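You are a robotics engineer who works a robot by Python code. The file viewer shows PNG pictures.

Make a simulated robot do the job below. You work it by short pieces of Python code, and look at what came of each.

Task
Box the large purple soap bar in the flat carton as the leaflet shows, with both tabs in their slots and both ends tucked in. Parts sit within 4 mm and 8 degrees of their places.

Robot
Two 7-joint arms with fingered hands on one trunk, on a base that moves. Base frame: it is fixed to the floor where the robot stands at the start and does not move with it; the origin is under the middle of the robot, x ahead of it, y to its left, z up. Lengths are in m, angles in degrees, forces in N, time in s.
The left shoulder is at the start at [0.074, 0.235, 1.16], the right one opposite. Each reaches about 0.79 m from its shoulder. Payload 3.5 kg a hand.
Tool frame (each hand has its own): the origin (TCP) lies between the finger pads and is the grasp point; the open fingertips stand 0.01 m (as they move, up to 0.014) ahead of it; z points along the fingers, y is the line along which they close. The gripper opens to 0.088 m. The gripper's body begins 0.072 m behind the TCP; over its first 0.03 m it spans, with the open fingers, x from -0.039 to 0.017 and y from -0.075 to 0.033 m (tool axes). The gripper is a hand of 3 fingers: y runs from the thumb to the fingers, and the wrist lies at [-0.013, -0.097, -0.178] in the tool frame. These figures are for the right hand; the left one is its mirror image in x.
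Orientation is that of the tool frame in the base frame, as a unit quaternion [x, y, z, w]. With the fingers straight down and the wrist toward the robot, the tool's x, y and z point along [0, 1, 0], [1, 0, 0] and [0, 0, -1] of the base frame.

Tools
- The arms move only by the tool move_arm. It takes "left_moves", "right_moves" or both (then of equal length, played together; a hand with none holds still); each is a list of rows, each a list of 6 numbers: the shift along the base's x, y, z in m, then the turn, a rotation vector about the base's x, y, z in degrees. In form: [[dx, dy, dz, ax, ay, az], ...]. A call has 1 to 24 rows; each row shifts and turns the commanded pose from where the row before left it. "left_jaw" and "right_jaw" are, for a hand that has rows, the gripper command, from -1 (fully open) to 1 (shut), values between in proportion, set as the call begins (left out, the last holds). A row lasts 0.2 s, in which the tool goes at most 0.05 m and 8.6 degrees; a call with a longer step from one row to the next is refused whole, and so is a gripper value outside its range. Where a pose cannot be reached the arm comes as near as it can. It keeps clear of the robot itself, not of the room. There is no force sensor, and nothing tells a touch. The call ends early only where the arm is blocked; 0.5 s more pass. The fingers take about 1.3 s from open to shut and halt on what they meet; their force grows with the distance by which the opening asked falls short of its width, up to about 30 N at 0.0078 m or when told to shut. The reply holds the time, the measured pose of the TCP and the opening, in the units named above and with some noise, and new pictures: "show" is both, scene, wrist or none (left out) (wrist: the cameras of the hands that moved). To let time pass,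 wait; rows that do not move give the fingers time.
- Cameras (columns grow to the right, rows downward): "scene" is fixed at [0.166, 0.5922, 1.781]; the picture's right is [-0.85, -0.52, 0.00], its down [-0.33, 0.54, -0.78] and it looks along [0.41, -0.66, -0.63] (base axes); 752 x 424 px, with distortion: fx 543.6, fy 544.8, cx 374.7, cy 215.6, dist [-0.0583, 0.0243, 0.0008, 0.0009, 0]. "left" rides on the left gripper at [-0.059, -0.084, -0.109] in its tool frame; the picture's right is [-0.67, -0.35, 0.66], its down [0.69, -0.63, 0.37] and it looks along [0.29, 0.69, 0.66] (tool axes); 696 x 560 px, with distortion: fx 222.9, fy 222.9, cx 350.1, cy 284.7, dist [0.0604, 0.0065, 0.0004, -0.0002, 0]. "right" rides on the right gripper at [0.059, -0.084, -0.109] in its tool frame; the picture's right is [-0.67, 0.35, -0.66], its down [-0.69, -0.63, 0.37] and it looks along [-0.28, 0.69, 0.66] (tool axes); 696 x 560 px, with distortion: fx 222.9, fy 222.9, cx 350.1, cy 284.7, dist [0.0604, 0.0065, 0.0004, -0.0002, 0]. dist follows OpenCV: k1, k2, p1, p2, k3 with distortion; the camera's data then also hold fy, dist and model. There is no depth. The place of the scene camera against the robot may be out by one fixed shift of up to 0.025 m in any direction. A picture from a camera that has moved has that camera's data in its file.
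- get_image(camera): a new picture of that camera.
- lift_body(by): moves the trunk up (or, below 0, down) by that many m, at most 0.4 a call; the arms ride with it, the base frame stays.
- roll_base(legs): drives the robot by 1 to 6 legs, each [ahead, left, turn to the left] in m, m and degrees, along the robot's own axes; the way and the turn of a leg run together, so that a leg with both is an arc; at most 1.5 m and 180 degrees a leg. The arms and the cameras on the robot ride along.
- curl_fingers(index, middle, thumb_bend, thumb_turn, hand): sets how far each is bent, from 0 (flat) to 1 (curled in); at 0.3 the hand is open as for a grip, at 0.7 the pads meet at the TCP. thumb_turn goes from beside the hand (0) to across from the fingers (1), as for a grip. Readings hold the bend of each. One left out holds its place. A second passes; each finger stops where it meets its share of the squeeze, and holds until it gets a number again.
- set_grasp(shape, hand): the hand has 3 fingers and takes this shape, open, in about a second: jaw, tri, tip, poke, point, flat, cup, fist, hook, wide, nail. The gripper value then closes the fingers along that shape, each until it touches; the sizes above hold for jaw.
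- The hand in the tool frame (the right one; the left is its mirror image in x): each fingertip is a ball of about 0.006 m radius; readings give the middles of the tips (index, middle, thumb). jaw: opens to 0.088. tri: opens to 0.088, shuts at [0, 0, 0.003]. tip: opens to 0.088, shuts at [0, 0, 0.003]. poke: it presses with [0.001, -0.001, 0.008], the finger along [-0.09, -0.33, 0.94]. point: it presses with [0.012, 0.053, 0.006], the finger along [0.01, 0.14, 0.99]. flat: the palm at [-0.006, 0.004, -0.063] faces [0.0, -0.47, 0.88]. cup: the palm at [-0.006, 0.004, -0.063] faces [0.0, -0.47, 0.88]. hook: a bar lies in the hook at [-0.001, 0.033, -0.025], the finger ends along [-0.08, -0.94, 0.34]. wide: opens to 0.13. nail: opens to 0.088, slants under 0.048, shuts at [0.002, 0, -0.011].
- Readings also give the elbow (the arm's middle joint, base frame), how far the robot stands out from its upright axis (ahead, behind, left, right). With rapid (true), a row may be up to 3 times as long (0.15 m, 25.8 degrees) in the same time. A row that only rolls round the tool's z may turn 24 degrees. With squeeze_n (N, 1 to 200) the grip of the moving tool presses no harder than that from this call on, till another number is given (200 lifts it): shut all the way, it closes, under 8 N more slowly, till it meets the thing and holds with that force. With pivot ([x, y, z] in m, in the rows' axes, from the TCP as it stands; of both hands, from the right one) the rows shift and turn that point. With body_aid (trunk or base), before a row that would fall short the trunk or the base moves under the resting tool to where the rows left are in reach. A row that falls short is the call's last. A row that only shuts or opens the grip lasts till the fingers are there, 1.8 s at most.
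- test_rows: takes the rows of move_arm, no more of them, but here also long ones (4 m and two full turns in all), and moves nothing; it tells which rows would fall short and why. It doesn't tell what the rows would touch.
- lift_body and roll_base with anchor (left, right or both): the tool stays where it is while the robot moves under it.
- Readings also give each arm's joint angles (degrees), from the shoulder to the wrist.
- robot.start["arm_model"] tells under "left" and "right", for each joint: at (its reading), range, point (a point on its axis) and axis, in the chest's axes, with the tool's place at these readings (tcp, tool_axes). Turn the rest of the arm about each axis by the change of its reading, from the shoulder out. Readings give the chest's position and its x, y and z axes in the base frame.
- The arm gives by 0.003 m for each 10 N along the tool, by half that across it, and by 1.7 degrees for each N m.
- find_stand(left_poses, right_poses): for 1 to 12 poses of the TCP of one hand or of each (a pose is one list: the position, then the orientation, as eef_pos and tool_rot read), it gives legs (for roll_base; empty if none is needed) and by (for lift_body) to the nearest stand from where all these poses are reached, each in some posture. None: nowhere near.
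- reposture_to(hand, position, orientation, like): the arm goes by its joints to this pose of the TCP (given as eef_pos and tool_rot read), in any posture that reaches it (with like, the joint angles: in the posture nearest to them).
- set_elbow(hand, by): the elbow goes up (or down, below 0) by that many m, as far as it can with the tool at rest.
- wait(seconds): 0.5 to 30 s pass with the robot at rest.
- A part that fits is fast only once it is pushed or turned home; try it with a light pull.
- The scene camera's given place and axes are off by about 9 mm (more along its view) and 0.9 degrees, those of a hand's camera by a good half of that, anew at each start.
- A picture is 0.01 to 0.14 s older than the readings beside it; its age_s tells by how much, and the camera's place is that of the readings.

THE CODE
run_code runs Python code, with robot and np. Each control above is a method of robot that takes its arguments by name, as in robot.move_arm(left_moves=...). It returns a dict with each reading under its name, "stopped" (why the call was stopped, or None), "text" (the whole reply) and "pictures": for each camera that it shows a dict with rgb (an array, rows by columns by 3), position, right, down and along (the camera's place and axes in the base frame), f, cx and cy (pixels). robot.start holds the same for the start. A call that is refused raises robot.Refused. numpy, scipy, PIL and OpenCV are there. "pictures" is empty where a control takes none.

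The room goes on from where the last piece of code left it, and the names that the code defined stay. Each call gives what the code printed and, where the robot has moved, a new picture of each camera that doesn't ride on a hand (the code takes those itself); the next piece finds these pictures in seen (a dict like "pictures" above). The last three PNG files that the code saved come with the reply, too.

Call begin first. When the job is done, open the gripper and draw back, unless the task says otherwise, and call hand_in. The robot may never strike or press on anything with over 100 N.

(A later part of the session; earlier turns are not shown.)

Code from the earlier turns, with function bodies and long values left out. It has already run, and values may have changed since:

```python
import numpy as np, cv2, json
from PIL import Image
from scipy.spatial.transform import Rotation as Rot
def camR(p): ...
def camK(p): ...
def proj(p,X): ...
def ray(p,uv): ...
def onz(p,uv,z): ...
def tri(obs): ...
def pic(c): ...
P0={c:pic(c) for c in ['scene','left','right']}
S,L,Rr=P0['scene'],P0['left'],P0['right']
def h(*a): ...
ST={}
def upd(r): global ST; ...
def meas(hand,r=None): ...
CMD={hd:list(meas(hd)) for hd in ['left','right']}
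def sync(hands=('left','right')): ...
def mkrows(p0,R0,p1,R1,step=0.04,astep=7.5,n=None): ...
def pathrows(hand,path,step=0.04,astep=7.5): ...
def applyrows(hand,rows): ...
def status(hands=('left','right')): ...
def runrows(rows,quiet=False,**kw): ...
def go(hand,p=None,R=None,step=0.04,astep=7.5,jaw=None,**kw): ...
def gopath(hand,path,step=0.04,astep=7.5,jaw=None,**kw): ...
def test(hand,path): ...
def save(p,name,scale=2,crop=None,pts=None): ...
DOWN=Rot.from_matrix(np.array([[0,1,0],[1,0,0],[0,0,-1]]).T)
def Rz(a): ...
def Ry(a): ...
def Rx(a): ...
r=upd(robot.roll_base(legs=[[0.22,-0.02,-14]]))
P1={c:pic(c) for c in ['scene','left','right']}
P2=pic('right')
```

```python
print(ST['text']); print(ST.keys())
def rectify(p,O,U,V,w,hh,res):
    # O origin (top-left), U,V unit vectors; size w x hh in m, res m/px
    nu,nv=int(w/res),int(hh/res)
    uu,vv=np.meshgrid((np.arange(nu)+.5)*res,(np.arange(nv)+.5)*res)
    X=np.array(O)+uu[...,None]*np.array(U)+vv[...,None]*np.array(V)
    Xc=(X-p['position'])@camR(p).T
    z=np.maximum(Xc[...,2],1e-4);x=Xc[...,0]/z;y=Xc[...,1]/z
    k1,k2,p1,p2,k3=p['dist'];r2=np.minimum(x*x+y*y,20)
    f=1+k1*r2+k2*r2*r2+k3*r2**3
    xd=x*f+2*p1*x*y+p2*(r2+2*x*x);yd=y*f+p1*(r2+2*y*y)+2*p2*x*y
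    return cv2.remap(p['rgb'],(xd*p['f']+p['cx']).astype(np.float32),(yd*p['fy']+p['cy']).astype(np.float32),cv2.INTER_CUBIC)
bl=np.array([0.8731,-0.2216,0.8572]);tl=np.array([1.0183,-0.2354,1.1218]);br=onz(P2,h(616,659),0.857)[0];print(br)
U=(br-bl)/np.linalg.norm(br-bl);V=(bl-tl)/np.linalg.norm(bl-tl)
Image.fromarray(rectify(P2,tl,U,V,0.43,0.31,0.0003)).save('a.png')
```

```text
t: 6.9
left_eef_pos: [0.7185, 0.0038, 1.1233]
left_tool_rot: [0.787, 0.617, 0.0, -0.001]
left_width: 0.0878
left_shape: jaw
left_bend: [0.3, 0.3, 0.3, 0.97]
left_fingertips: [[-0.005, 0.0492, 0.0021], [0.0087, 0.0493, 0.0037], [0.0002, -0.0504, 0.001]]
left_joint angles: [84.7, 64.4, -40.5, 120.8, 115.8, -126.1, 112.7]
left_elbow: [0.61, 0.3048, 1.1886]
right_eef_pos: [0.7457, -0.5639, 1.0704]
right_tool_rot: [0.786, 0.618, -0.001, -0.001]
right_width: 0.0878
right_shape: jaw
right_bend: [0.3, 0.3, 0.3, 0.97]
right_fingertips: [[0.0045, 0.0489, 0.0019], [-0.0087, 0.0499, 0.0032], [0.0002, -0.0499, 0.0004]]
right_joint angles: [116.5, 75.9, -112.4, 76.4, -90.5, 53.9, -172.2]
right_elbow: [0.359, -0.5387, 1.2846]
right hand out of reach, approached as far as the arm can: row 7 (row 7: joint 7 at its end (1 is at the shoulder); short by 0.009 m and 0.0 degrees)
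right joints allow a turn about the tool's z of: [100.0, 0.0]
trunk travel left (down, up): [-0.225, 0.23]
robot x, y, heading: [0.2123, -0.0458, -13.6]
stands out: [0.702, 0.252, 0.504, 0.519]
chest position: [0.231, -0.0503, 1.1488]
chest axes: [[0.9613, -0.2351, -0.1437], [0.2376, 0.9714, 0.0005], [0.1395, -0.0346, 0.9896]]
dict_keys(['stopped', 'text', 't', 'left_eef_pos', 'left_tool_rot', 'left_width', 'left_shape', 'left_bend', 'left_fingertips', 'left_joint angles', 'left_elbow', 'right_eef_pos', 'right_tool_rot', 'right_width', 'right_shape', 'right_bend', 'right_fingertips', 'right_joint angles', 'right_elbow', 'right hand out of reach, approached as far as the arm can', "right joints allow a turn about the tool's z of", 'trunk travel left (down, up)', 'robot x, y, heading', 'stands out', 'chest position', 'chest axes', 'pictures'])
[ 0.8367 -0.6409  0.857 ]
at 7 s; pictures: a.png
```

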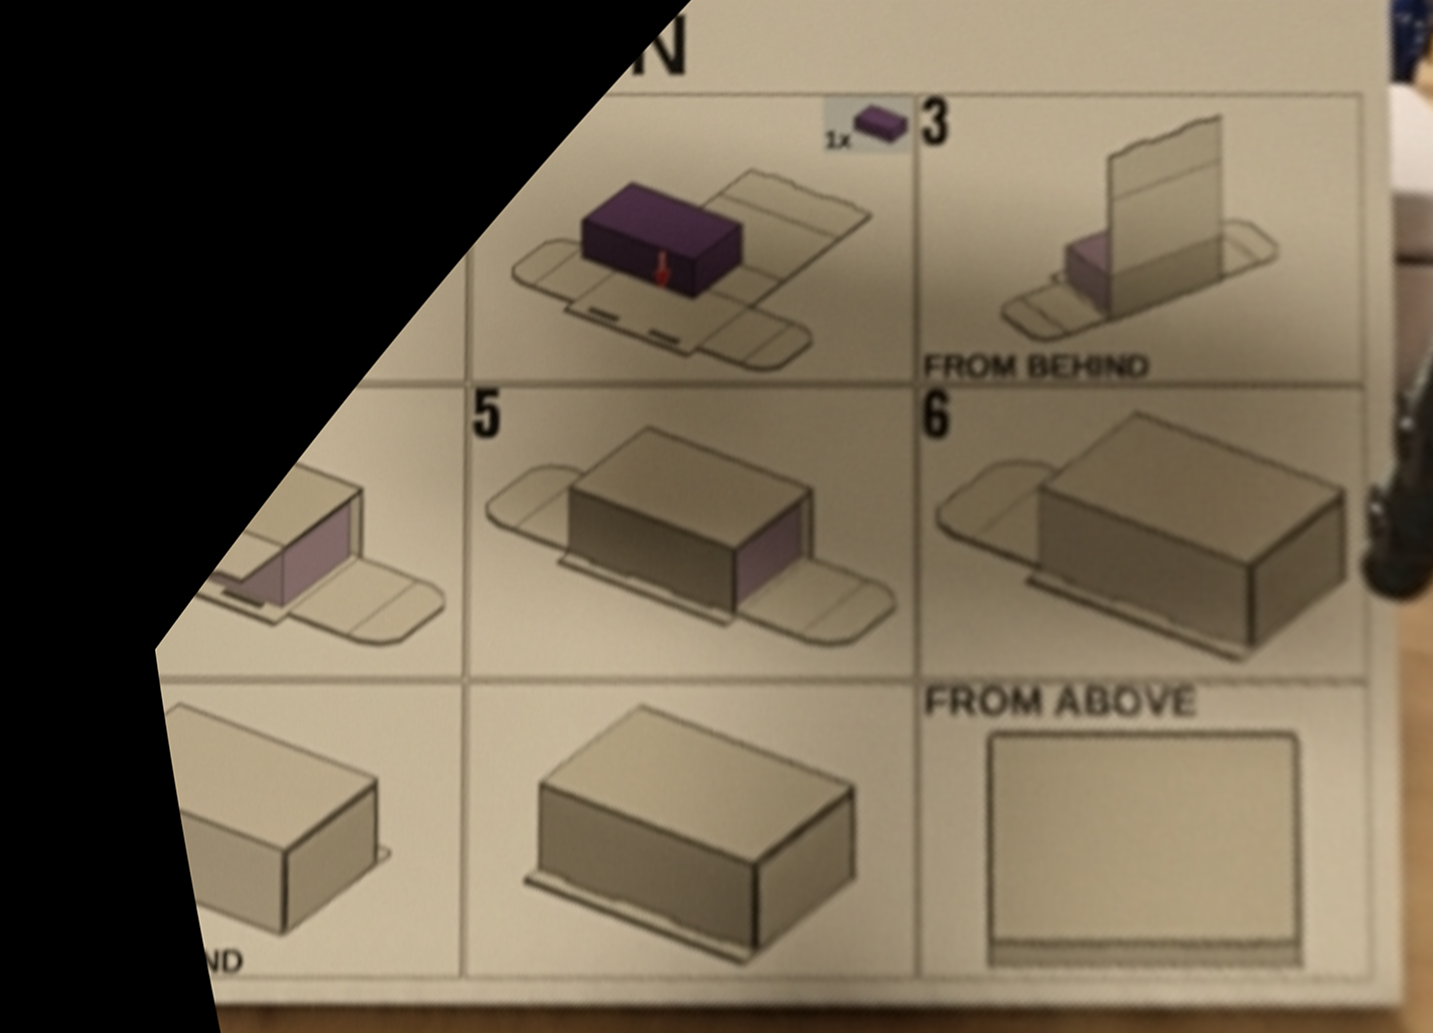

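```python
BASEKEYS=set(robot.start.keys())
def extra(r): 
    return {k:v for k,v in r.items() if k not in BASEKEYS and 'allow a turn' not in k}
def runrows(rows,quiet=False,**kw):
    n=max(len(v) for v in rows.values())
    rows={k:[[float(x) for x in r] for r in v]+[[0.]*6]*(n-len(v)) for k,v in rows.items()}
    for i in range(0,n,24):
        a={k+'_moves':v[i:i+24] for k,v in rows.items()}
        r=upd(robot.move_arm(**a,**kw))
        for k,v in rows.items(): applyrows(k,v[i:i+24])
        ex=extra(r)
        if ex: print('EXTRA',ex)
        if r['stopped'] or any('reach' in k or 'block' in k for k in ex):
            print('STOPPED',r['stopped']); status(rows.keys()); sync(rows.keys()); return False
    if not quiet: status(rows.keys())
    return True
sync()
go('right',[0.72,-0.42,1.10],Rz(-5)*DOWN)
P3=pic('right'); save(P3,'right.png')
Image.fromarray(rectify(P3,tl,U,V,0.43,0.31,0.0003)).save('a.png')
```

```text
right pos [ 0.7199 -0.4207  1.1013] err mm [-0.1 -0.7  1.3] rot err [-0.2 -0.3 -0.3] w 0.0878 q [127.7, 75.0, -113.1, 99.1, -100.9, 57.1, -153.2]
at 9 s; pictures: scene, right.png, a.png
```

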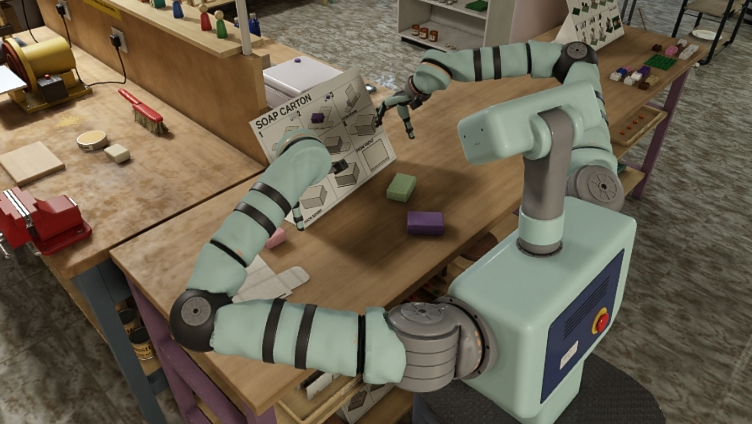

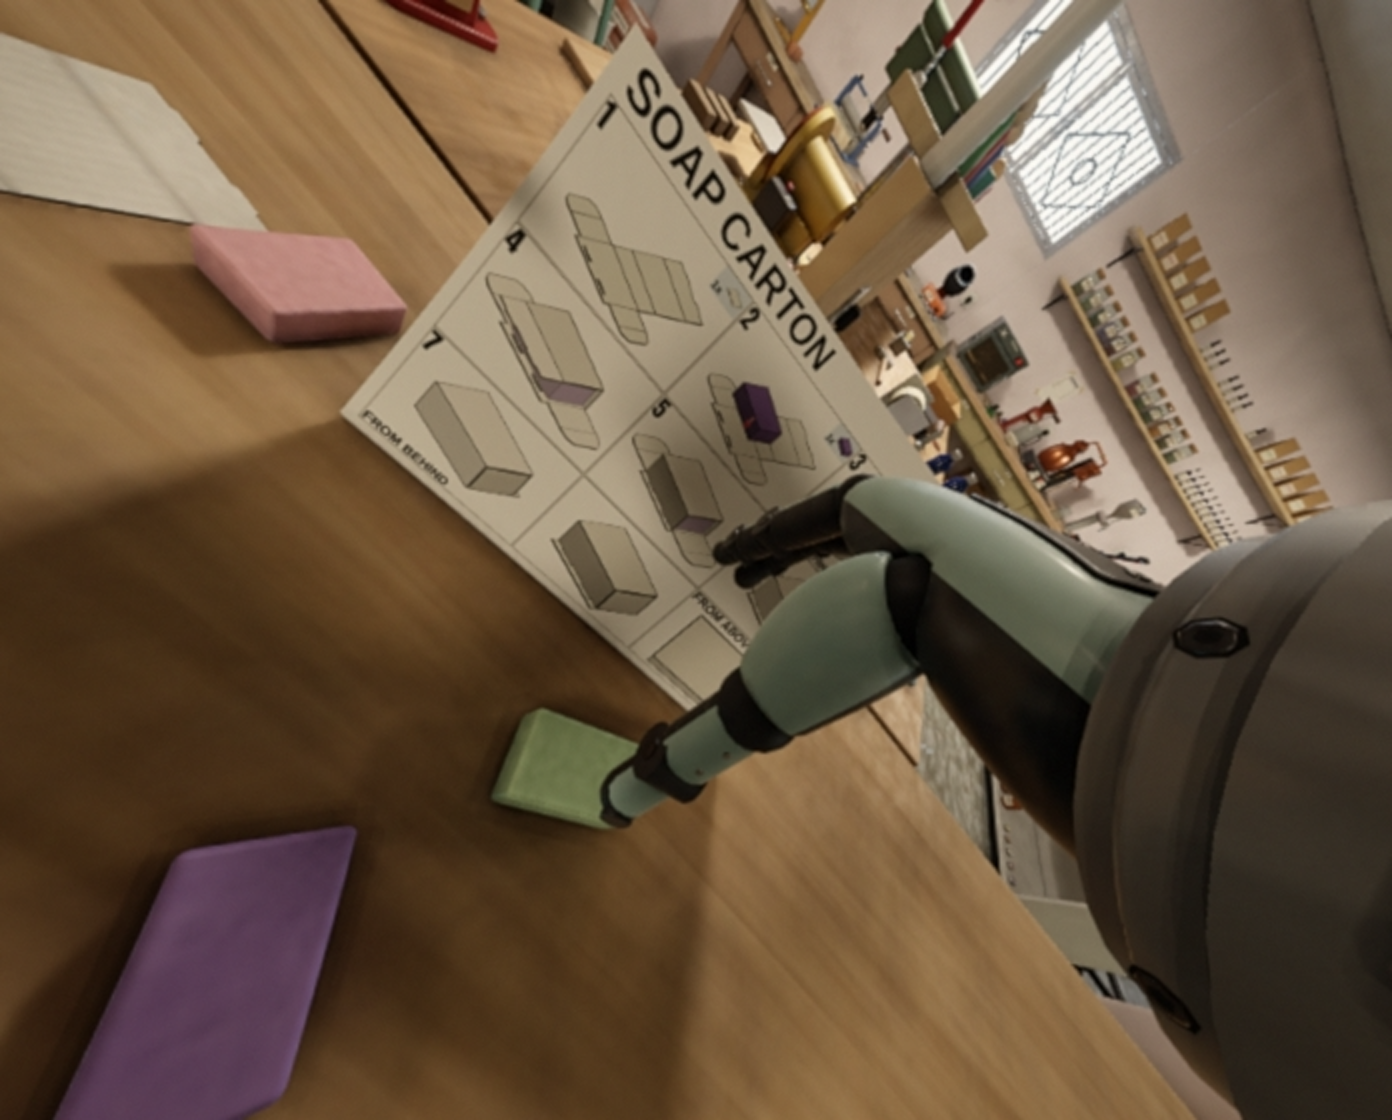

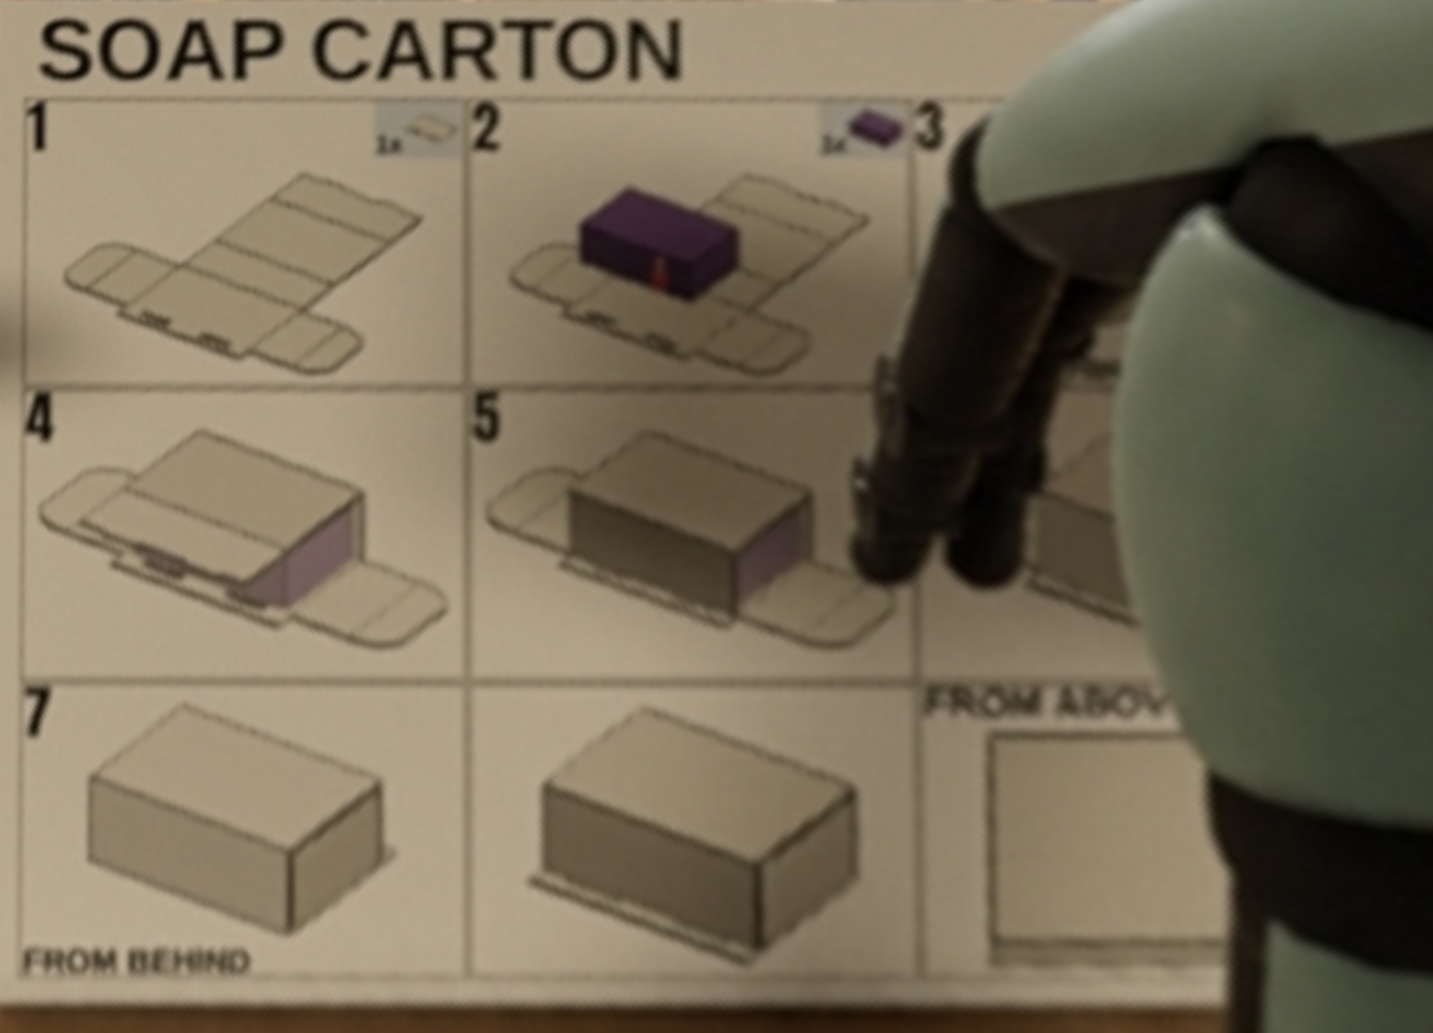

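```python
from scipy.optimize import least_squares
AM=robot.start['arm_model']
def rotm(a,t):
    a=np.array(a,float);a/=np.linalg.norm(a);K=np.array([[0,-a[2],a[1]],[a[2],0,-a[0]],[-a[1],a[0],0]])
    return np.eye(3)+np.sin(t)*K+(1-np.cos(t))*K@K
def chest(r=None):
    r=r or ST
    C=np.array(r['chest axes'],float).T
    return np.array(r['chest position'],float),Rot.from_matrix(C).as_matrix()
def fk(hand,q,ch=None,full=False):
    m=AM[hand];c,C=ch or chest()
    R=C.copy();t=c.copy();pts=[];axs=[]
    for i in range(7):
        P=np.array(m['point'][i]);Ri=rotm(m['axis'][i],np.radians(q[i]-m['at'][i]))
        pts.append(R@P+t);axs.append(R@np.array(m['axis'][i]))
        t=t+R@(P-Ri@P);R=R@Ri
    p=R@np.array(m['tcp'])+t;Rt=R@Rot.from_matrix(np.array(m['tool_axes']).T).as_matrix()
    if full: return p,Rt,np.array(pts),np.array(axs)
    return p,Rt
for hd in ['left','right']:
    p,Rt,pts,axs=fk(hd,ST[hd+'_joint angles'],full=True)
    print(p,meas(hd)[0],(Rot.from_matrix(Rt)*meas(hd)[1].inv()).as_rotvec(degrees=True));print(pts,ST[hd+'_elbow'])
    print('in tool',(pts-p)@Rt, axs@Rt)
```

```text
[0.7171 0.0058 1.126 ] [0.7199 0.005  1.1248] [-0.0795 -0.1233  0.0593]
[[0.3079 0.1101 1.1442]
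 [0.344  0.1652 1.1585]
 [0.4202 0.2134 1.1636]
 [0.6109 0.3041 1.1891]
 [0.6345 0.2214 1.2314]
 [0.6258 0.0412 1.3038]
 [0.6579 0.0332 1.2598]] [0.61, 0.3048, 1.1886]
in tool [[ 0.004  -0.4222 -0.0186]
 [ 0.0661 -0.4002 -0.0328]
 [ 0.1311 -0.3377 -0.0379]
 [ 0.2646 -0.1739 -0.0632]
 [ 0.1898 -0.1314 -0.1055]
 [ 0.0127 -0.0969 -0.1779]
 [ 0.0126 -0.0638 -0.1339]] [[-0.9557 -0.0412  0.2915]
 [-0.293   0.2296 -0.9282]
 [-0.7197 -0.6921  0.0561]
 [-0.2884  0.3714  0.8826]
 [ 0.9111 -0.1773  0.3722]
 [ 0.3329 -0.9394  0.0816]
 [ 0.     -0.6018 -0.7986]]
[ 0.718  -0.4191  1.1035] [ 0.7199 -0.4207  1.1013] [ 0.0002 -0.0647  0.005 ]
[[ 0.2256 -0.226   1.1445]
 [ 0.2312 -0.287   1.1728]
 [ 0.2593 -0.3601  1.2177]
 [ 0.3525 -0.5221  1.3195]
 [ 0.4468 -0.5048  1.3164]
 [ 0.6192 -0.4224  1.2808]
 [ 0.6525 -0.4255  1.237 ]] [0.3506, -0.5204, 1.3181]
in tool [[ 0.1471 -0.5077 -0.0448]
 [ 0.0867 -0.4964 -0.0729]
 [ 0.0164 -0.4614 -0.1174]
 [-0.1366 -0.353  -0.2181]
 [-0.1107 -0.2607 -0.2144]
 [-0.0127 -0.0969 -0.1779]
 [-0.0127 -0.0638 -0.1339]] [[-0.9514 -0.0983 -0.2917]
 [-0.3037  0.4547  0.8373]
 [-0.7784  0.3884 -0.4933]
 [ 0.4949 -0.1037 -0.8627]
 [ 0.5044  0.8427  0.1882]
 [ 0.7729 -0.0108  0.6344]
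 [ 0.      0.6019  0.7986]]
at 9 s; pictures: none, as the robot has not moved
```

```python
VIEWS=[]
def snap(c,name=None,scale=2):
    r=robot.get_image(camera=c); p=r['pictures'][c]
    if c!='scene':
        if c+'_eef_pos' in r: p['tcp']=meas(c,r)
        else: p['tcp']=meas(c)
    p['cam']=c
    VIEWS.append(p)
    if name: save(p,name,scale)
    return p
r=robot.get_image(camera='left'); print(r.keys())
sync()
go('right',[0.60,-0.40,1.10],Rz(0)*DOWN)
go('left',[0.84,0.08,0.97],Rz(-22)*DOWN)
p=snap('left','left.png')
Image.fromarray(rectify(p,[1.05,0.16,0.857],[0,-1,0],[-1,0,0],0.32,0.32,0.0003)).save('a.png')
```

```text
dict_keys(['stopped', 'text', 'taken', 'pictures'])
right pos [ 0.6035 -0.4004  1.0998] err mm [ 3.5 -0.4 -0.2] rot err [0.2 0.4 0.2] w 0.0878 q [134.6, 94.6, -113.0, 125.7, -107.8, 64.1, -151.8]
left pos [0.8399 0.0779 0.9692] err mm [-0.1 -2.1 -0.8] rot err [0.1 0.3 0.1] w 0.0878 q [51.1, 57.0, -24.7, 101.9, 82.1, -96.2, 60.2]
at 12 s; pictures: scene, left.png, a.png
```

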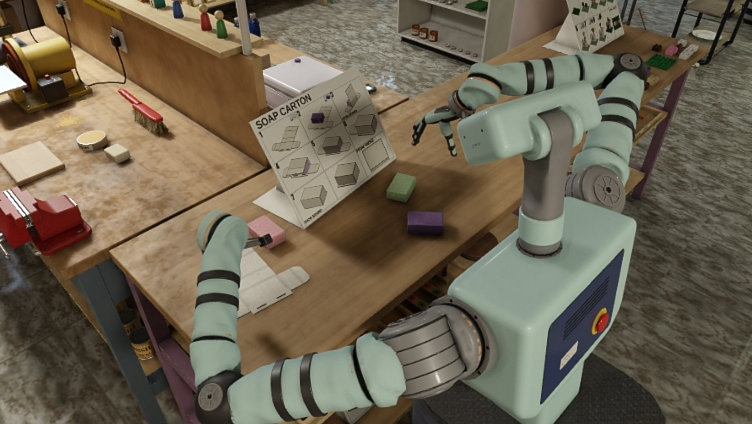

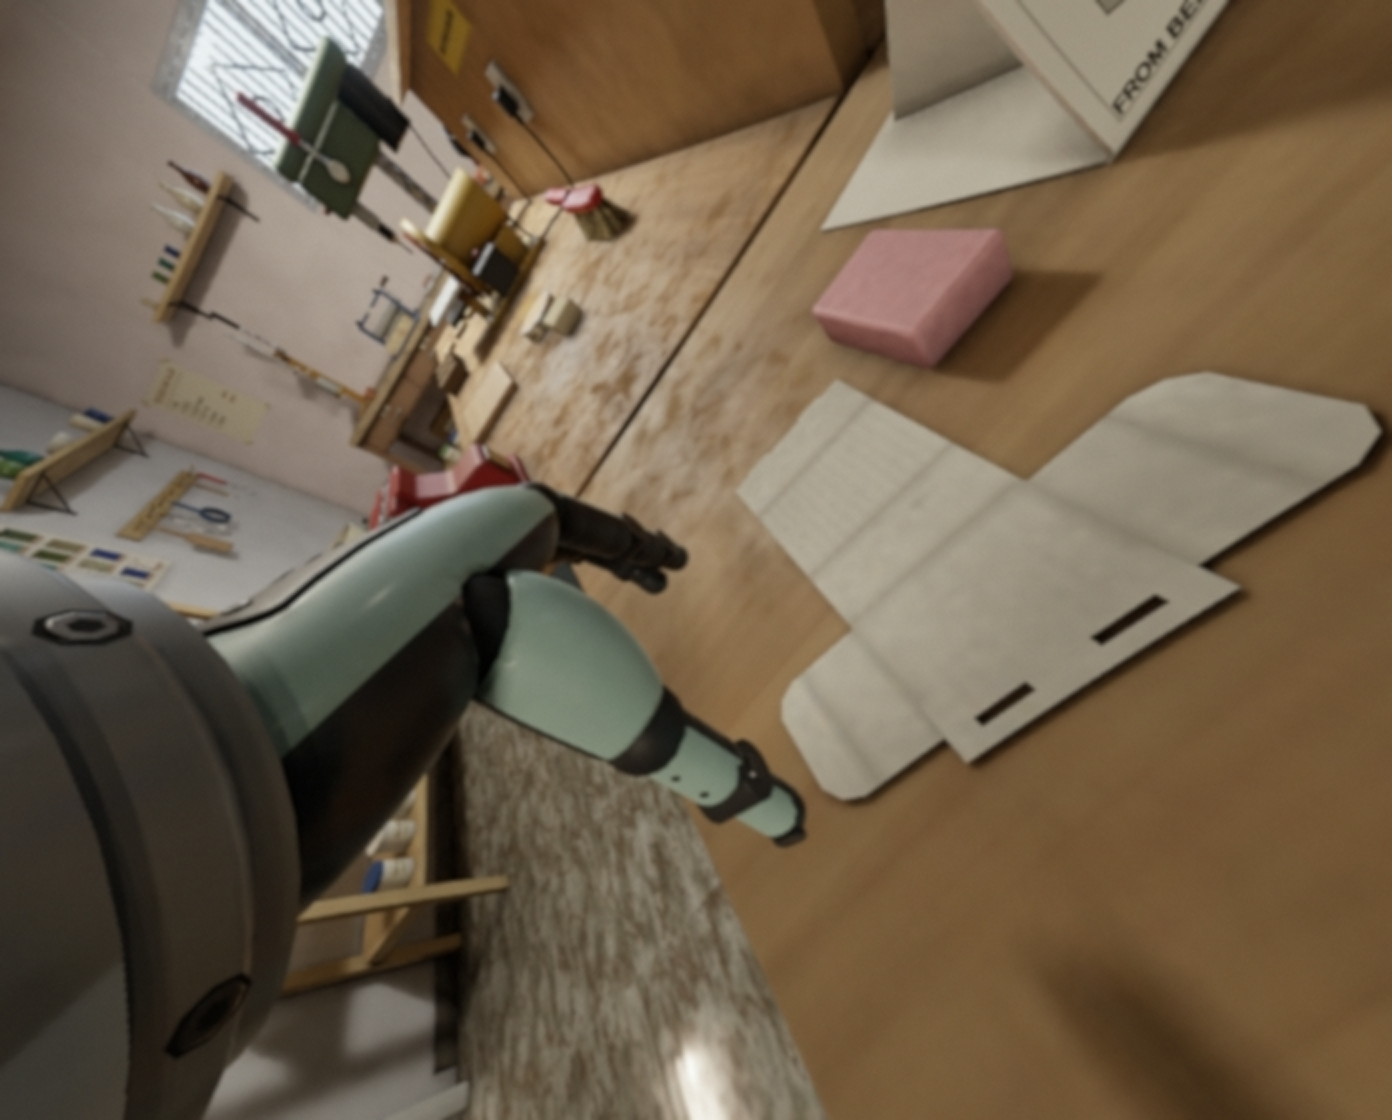

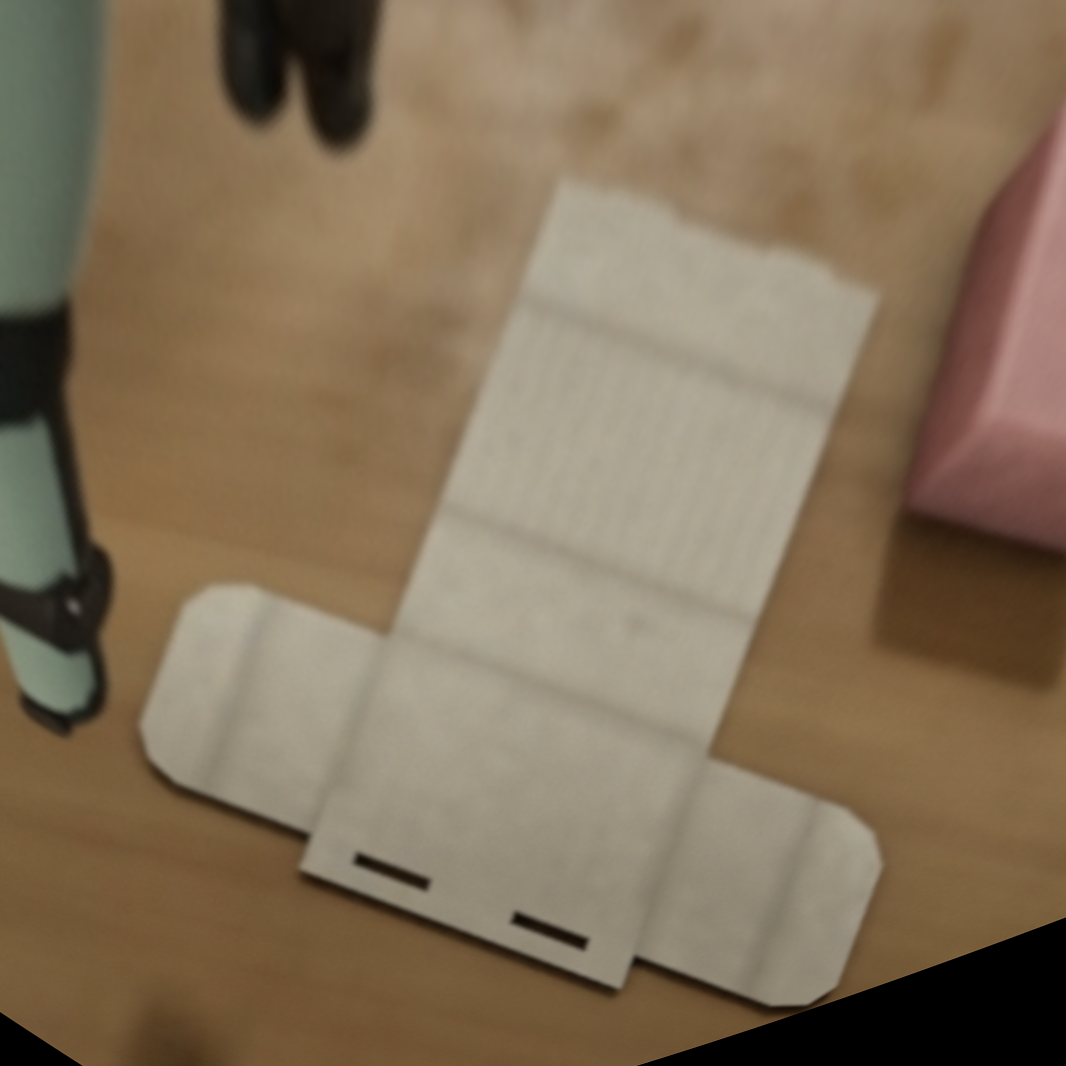

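```python
go('left',[0.72,0.10,1.03],Rz(-22)*DOWN)
r=upd(robot.roll_base(legs=[[0.05,0.17,-5]])); r=upd(robot.wait(seconds=1.0)); print(r['text']); sync()
```

```text
left pos [0.7176 0.0994 1.0308] err mm [-2.4 -0.6  0.8] rot err [ 0.  -0.   0.1] w 0.0878 q [45.6, 75.4, -17.7, 130.0, 98.4, -103.2, 81.1]
t: 16.6
left_eef_pos: [0.8242, 0.2042, 1.0292]
left_tool_rot: [0.851, 0.526, -0.001, -0.001]
left_width: 0.0878
left_shape: jaw
left_bend: [0.3, 0.3, 0.3, 0.97]
left_fingertips: [[-0.005, 0.0492, 0.0021], [0.0087, 0.0493, 0.0037], [0.0002, -0.0504, 0.001]]
left_joint angles: [45.7, 75.4, -17.8, 129.9, 98.7, -103.3, 81.1]
left_elbow: [0.6625, 0.5199, 1.108]
right_eef_pos: [0.6659, -0.2832, 1.0997]
right_tool_rot: [0.736, 0.677, -0.002, -0.003]
right_width: 0.0878
right_shape: jaw
right_bend: [0.3, 0.3, 0.3, 0.97]
right_fingertips: [[0.0045, 0.0489, 0.0019], [-0.0087, 0.0499, 0.0032], [0.0002, -0.0499, 0.0004]]
right_joint angles: [136.9, 94.2, -115.8, 125.6, -107.3, 63.2, -151.6]
right_elbow: [0.3123, -0.4123, 1.3049]
trunk travel left (down, up): [-0.226, 0.229]
robot x, y, heading: [0.3136, 0.1022, -18.6]
stands out: [0.525, 0.256, 0.58, 0.563]
chest position: [0.3245, 0.0966, 1.149]
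chest axes: [[0.9384, -0.3152, -0.1414], [0.3184, 0.948, -0.0001], [0.134, -0.0449, 0.99]]
at 17 s; pictures: scene
```

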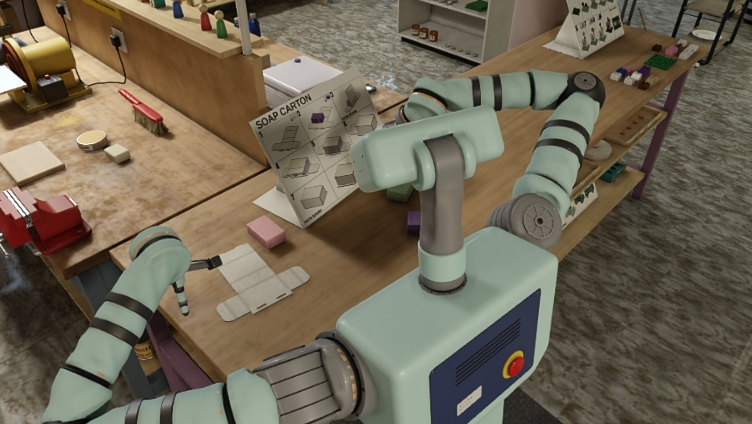

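```python
for i in range(4):
    p=pic('right'); print(p['position'],p['along'])
for i in range(3):
    r=upd(robot.wait(seconds=0.5)); print(r['right_eef_pos'],r['right_tool_rot'],r['left_eef_pos'],pic('right')['position'])
go('left',[0.78,0.28,1.05],Rz(-22)*DOWN)
CAL=[]
def calview(hand,pos,R,name=None):
    ok=go(hand,pos,R)
    upd(robot.wait(seconds=0.5))
    p=snap(hand,name); CAL.append(p); return p
p=calview('right',[0.80,-0.08,0.96],Rz(-10)*DOWN,'a.png')
p=calview('right',[0.84,-0.08,0.93],Rz(10)*DOWN,'b.png')
```

```text
[ 0.5885 -0.2173  1.2096] [ 0.6645 -0.3379 -0.6666]
[ 0.5885 -0.2173  1.2096] [ 0.6645 -0.3379 -0.6666]
[ 0.5885 -0.2173  1.2096] [ 0.6645 -0.3379 -0.6666]
[ 0.5885 -0.2173  1.2096] [ 0.6645 -0.3379 -0.6666]
[0.6658, -0.2832, 1.0997] [0.736, 0.677, -0.002, -0.003] [0.8241, 0.2042, 1.0292] [ 0.5884 -0.2173  1.2096]
[0.6658, -0.2832, 1.0997] [0.736, 0.677, -0.002, -0.003] [0.8241, 0.2042, 1.0292] [ 0.5884 -0.2173  1.2096]
[0.6658, -0.2832, 1.0997] [0.736, 0.677, -0.002, -0.003] [0.8241, 0.2042, 1.0292] [ 0.5884 -0.2173  1.2096]
left pos [0.7812 0.2798 1.0511] err mm [ 1.2 -0.2  1.1] rot err [-0.2  0.  -0. ] w 0.0878 q [13.6, 88.8, 16.2, 137.3, 106.3, -96.1, 77.6]
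right pos [ 0.8017 -0.0776  0.9591] err mm [ 1.7  2.4 -0.9] rot err [-0.1  0.1  0.2] w 0.0878 q [117.7, 40.1, -108.6, 105.7, -133.0, 63.0, -101.2]
right pos [ 0.8401 -0.0812  0.93  ] err mm [ 0.1 -1.2  0. ] rot err [ 0.  -0.2  0.1] w 0.0878 q [110.5, 39.2, -108.0, 94.1, -123.7, 43.1, -123.5]
at 24 s; pictures: scene, a.png, b.png
```

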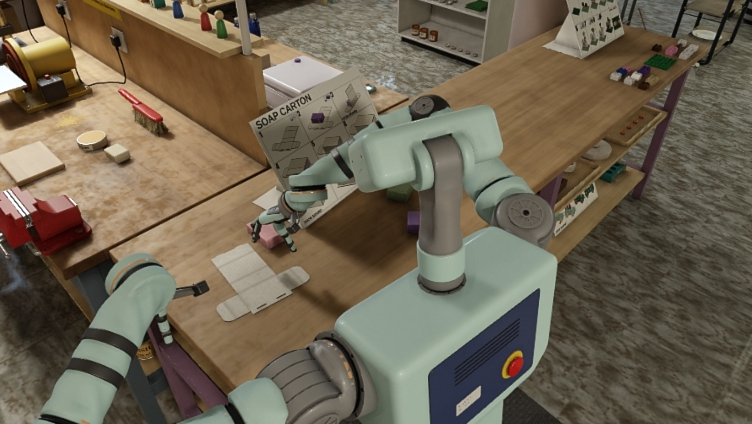

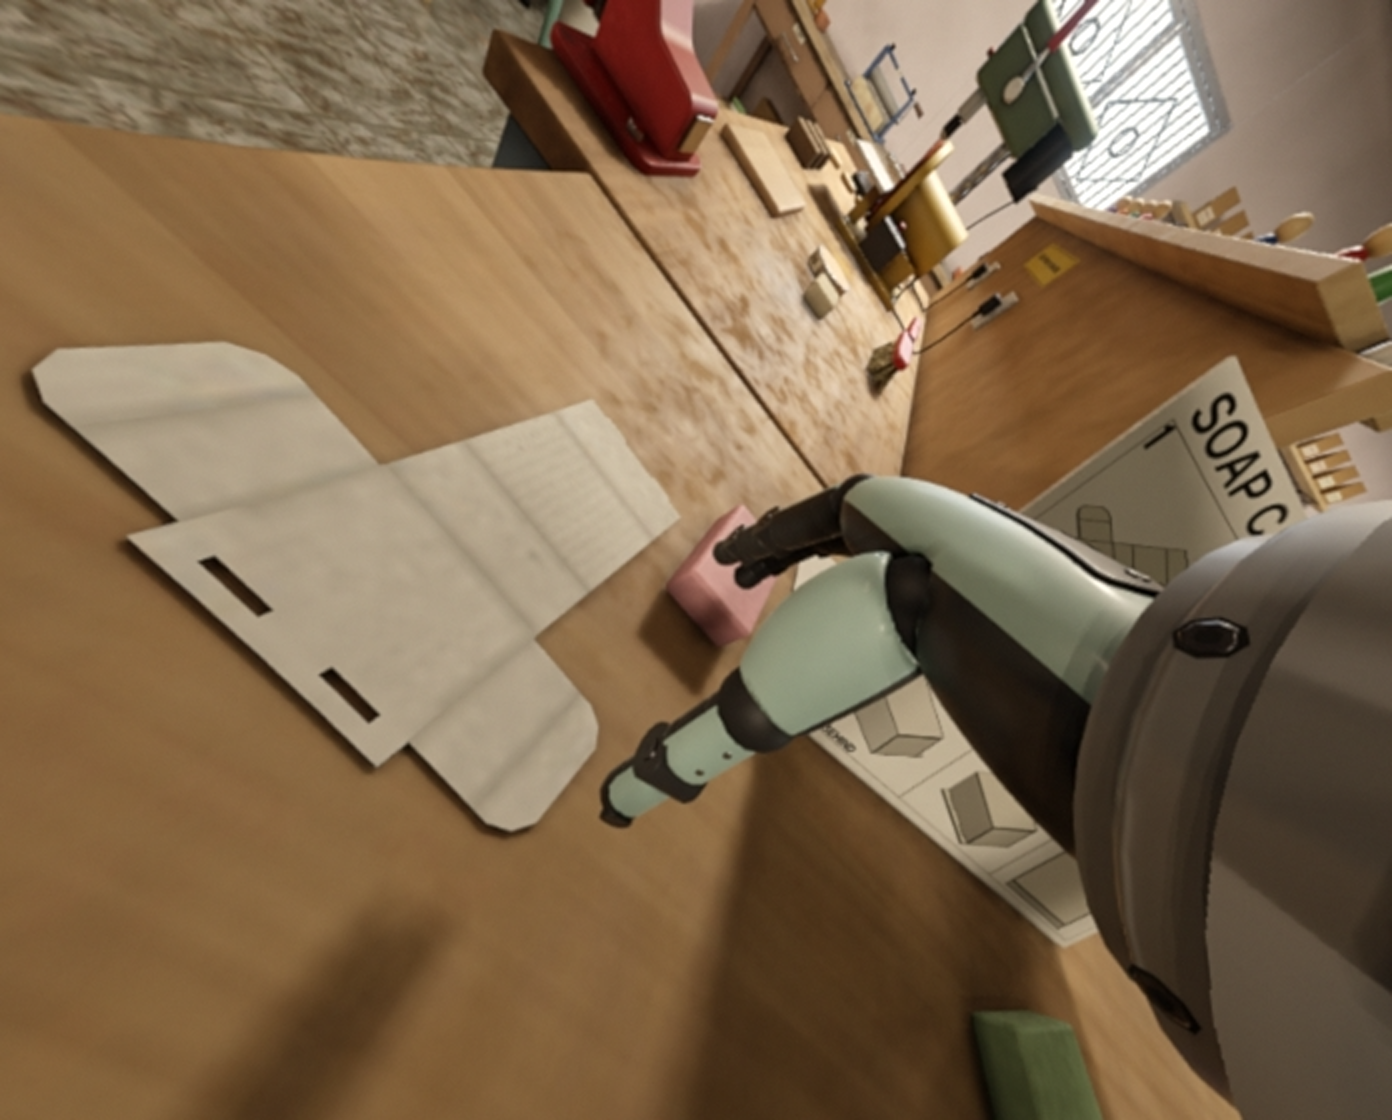

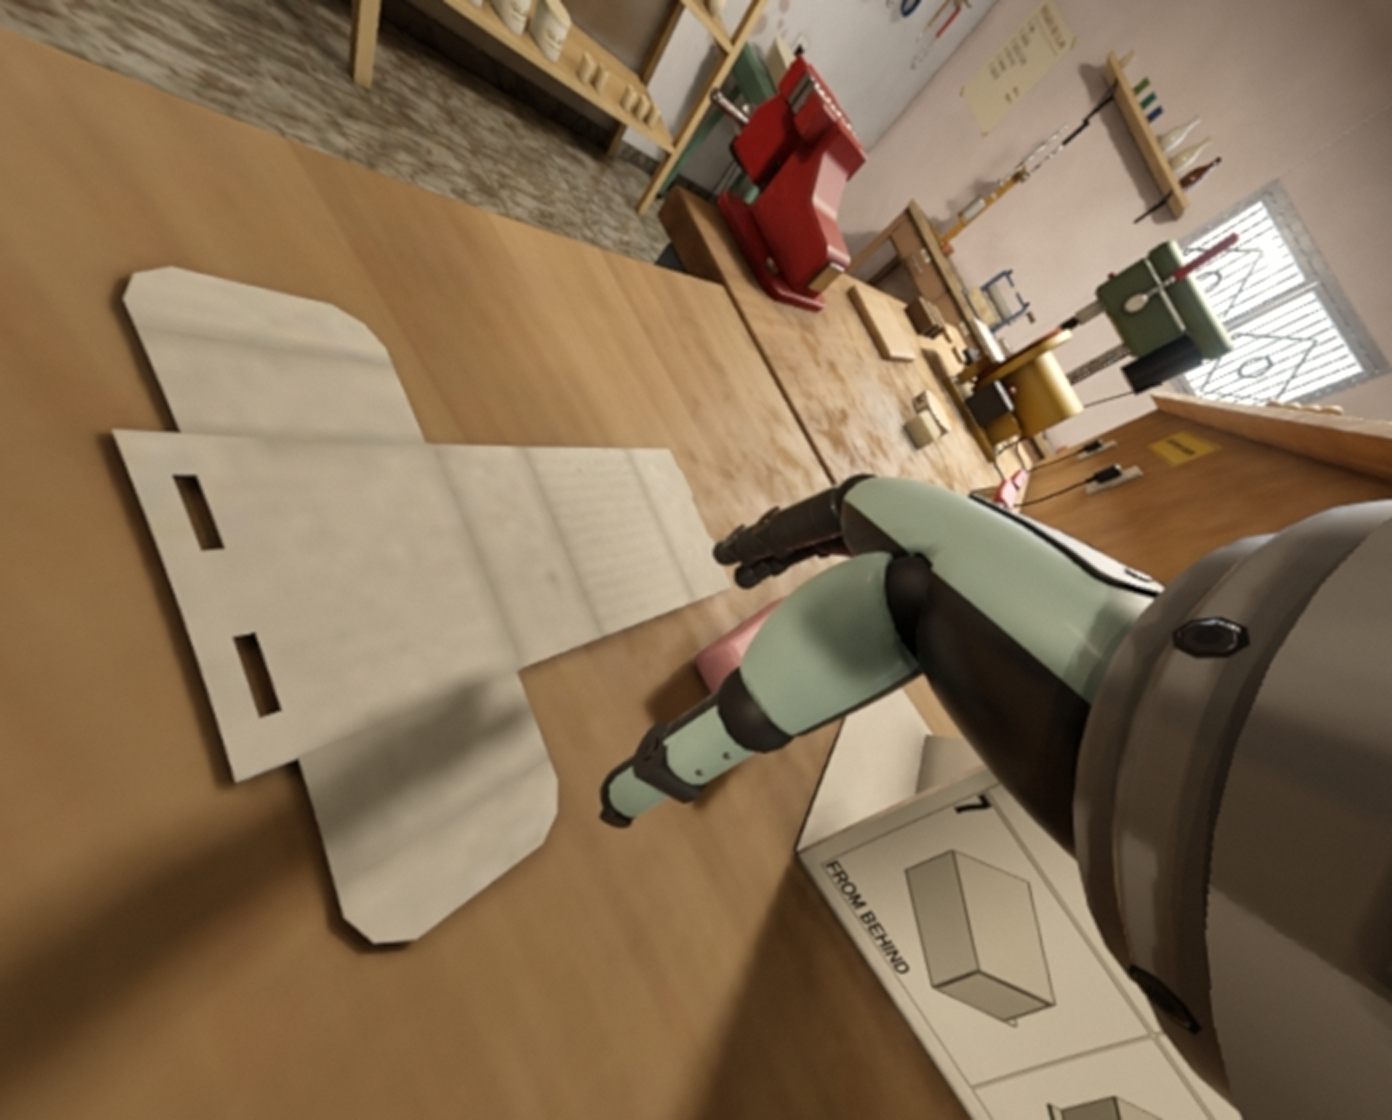

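```python
p=calview('right',[0.84,-0.02,0.95],Rz(-40)*DOWN,'a.png')
p=calview('right',[0.80,-0.06,0.98],Rz(-20)*Ry(20)*DOWN,'b.png')
p=calview('right',[0.78,-0.08,0.90],Rz(5)*Ry(-20)*DOWN,'c.png')
print(ST['right_elbow'])
```

```text
right pos [ 0.8427 -0.0197  0.9492] err mm [ 2.7  0.3 -0.8] rot err [ 0.1 -0.5  0.2] w 0.0878 q [119.5, 17.6, -108.3, 81.6, -124.4, 83.0, -89.6]
right pos [ 0.8013 -0.0592  0.9807] err mm [1.3 0.8 0.7] rot err [ 0.3 -0.2  0.1] w 0.0878 q [116.1, 34.6, -100.8, 87.3, -105.2, 76.4, -124.5]
EXTRA {'right hand out of reach, approached as far as the arm can': 'row 6 (row 6: joint 5 at its end (1 is at the shoulder); short by 0.007 m and 4.0 degrees)'}
STOPPED None
right pos [ 0.7856 -0.0743  0.9168] err mm [ 5.6  5.7 16.8] rot err [ 1.4  9.3 -5.3] w 0.0878 q [115.8, 39.0, -119.1, 114.8, -164.2, 57.6, -76.3]
[0.5536, -0.2799, 1.2689]
at 30 s; pictures: scene, a.png, b.png, c.png
```

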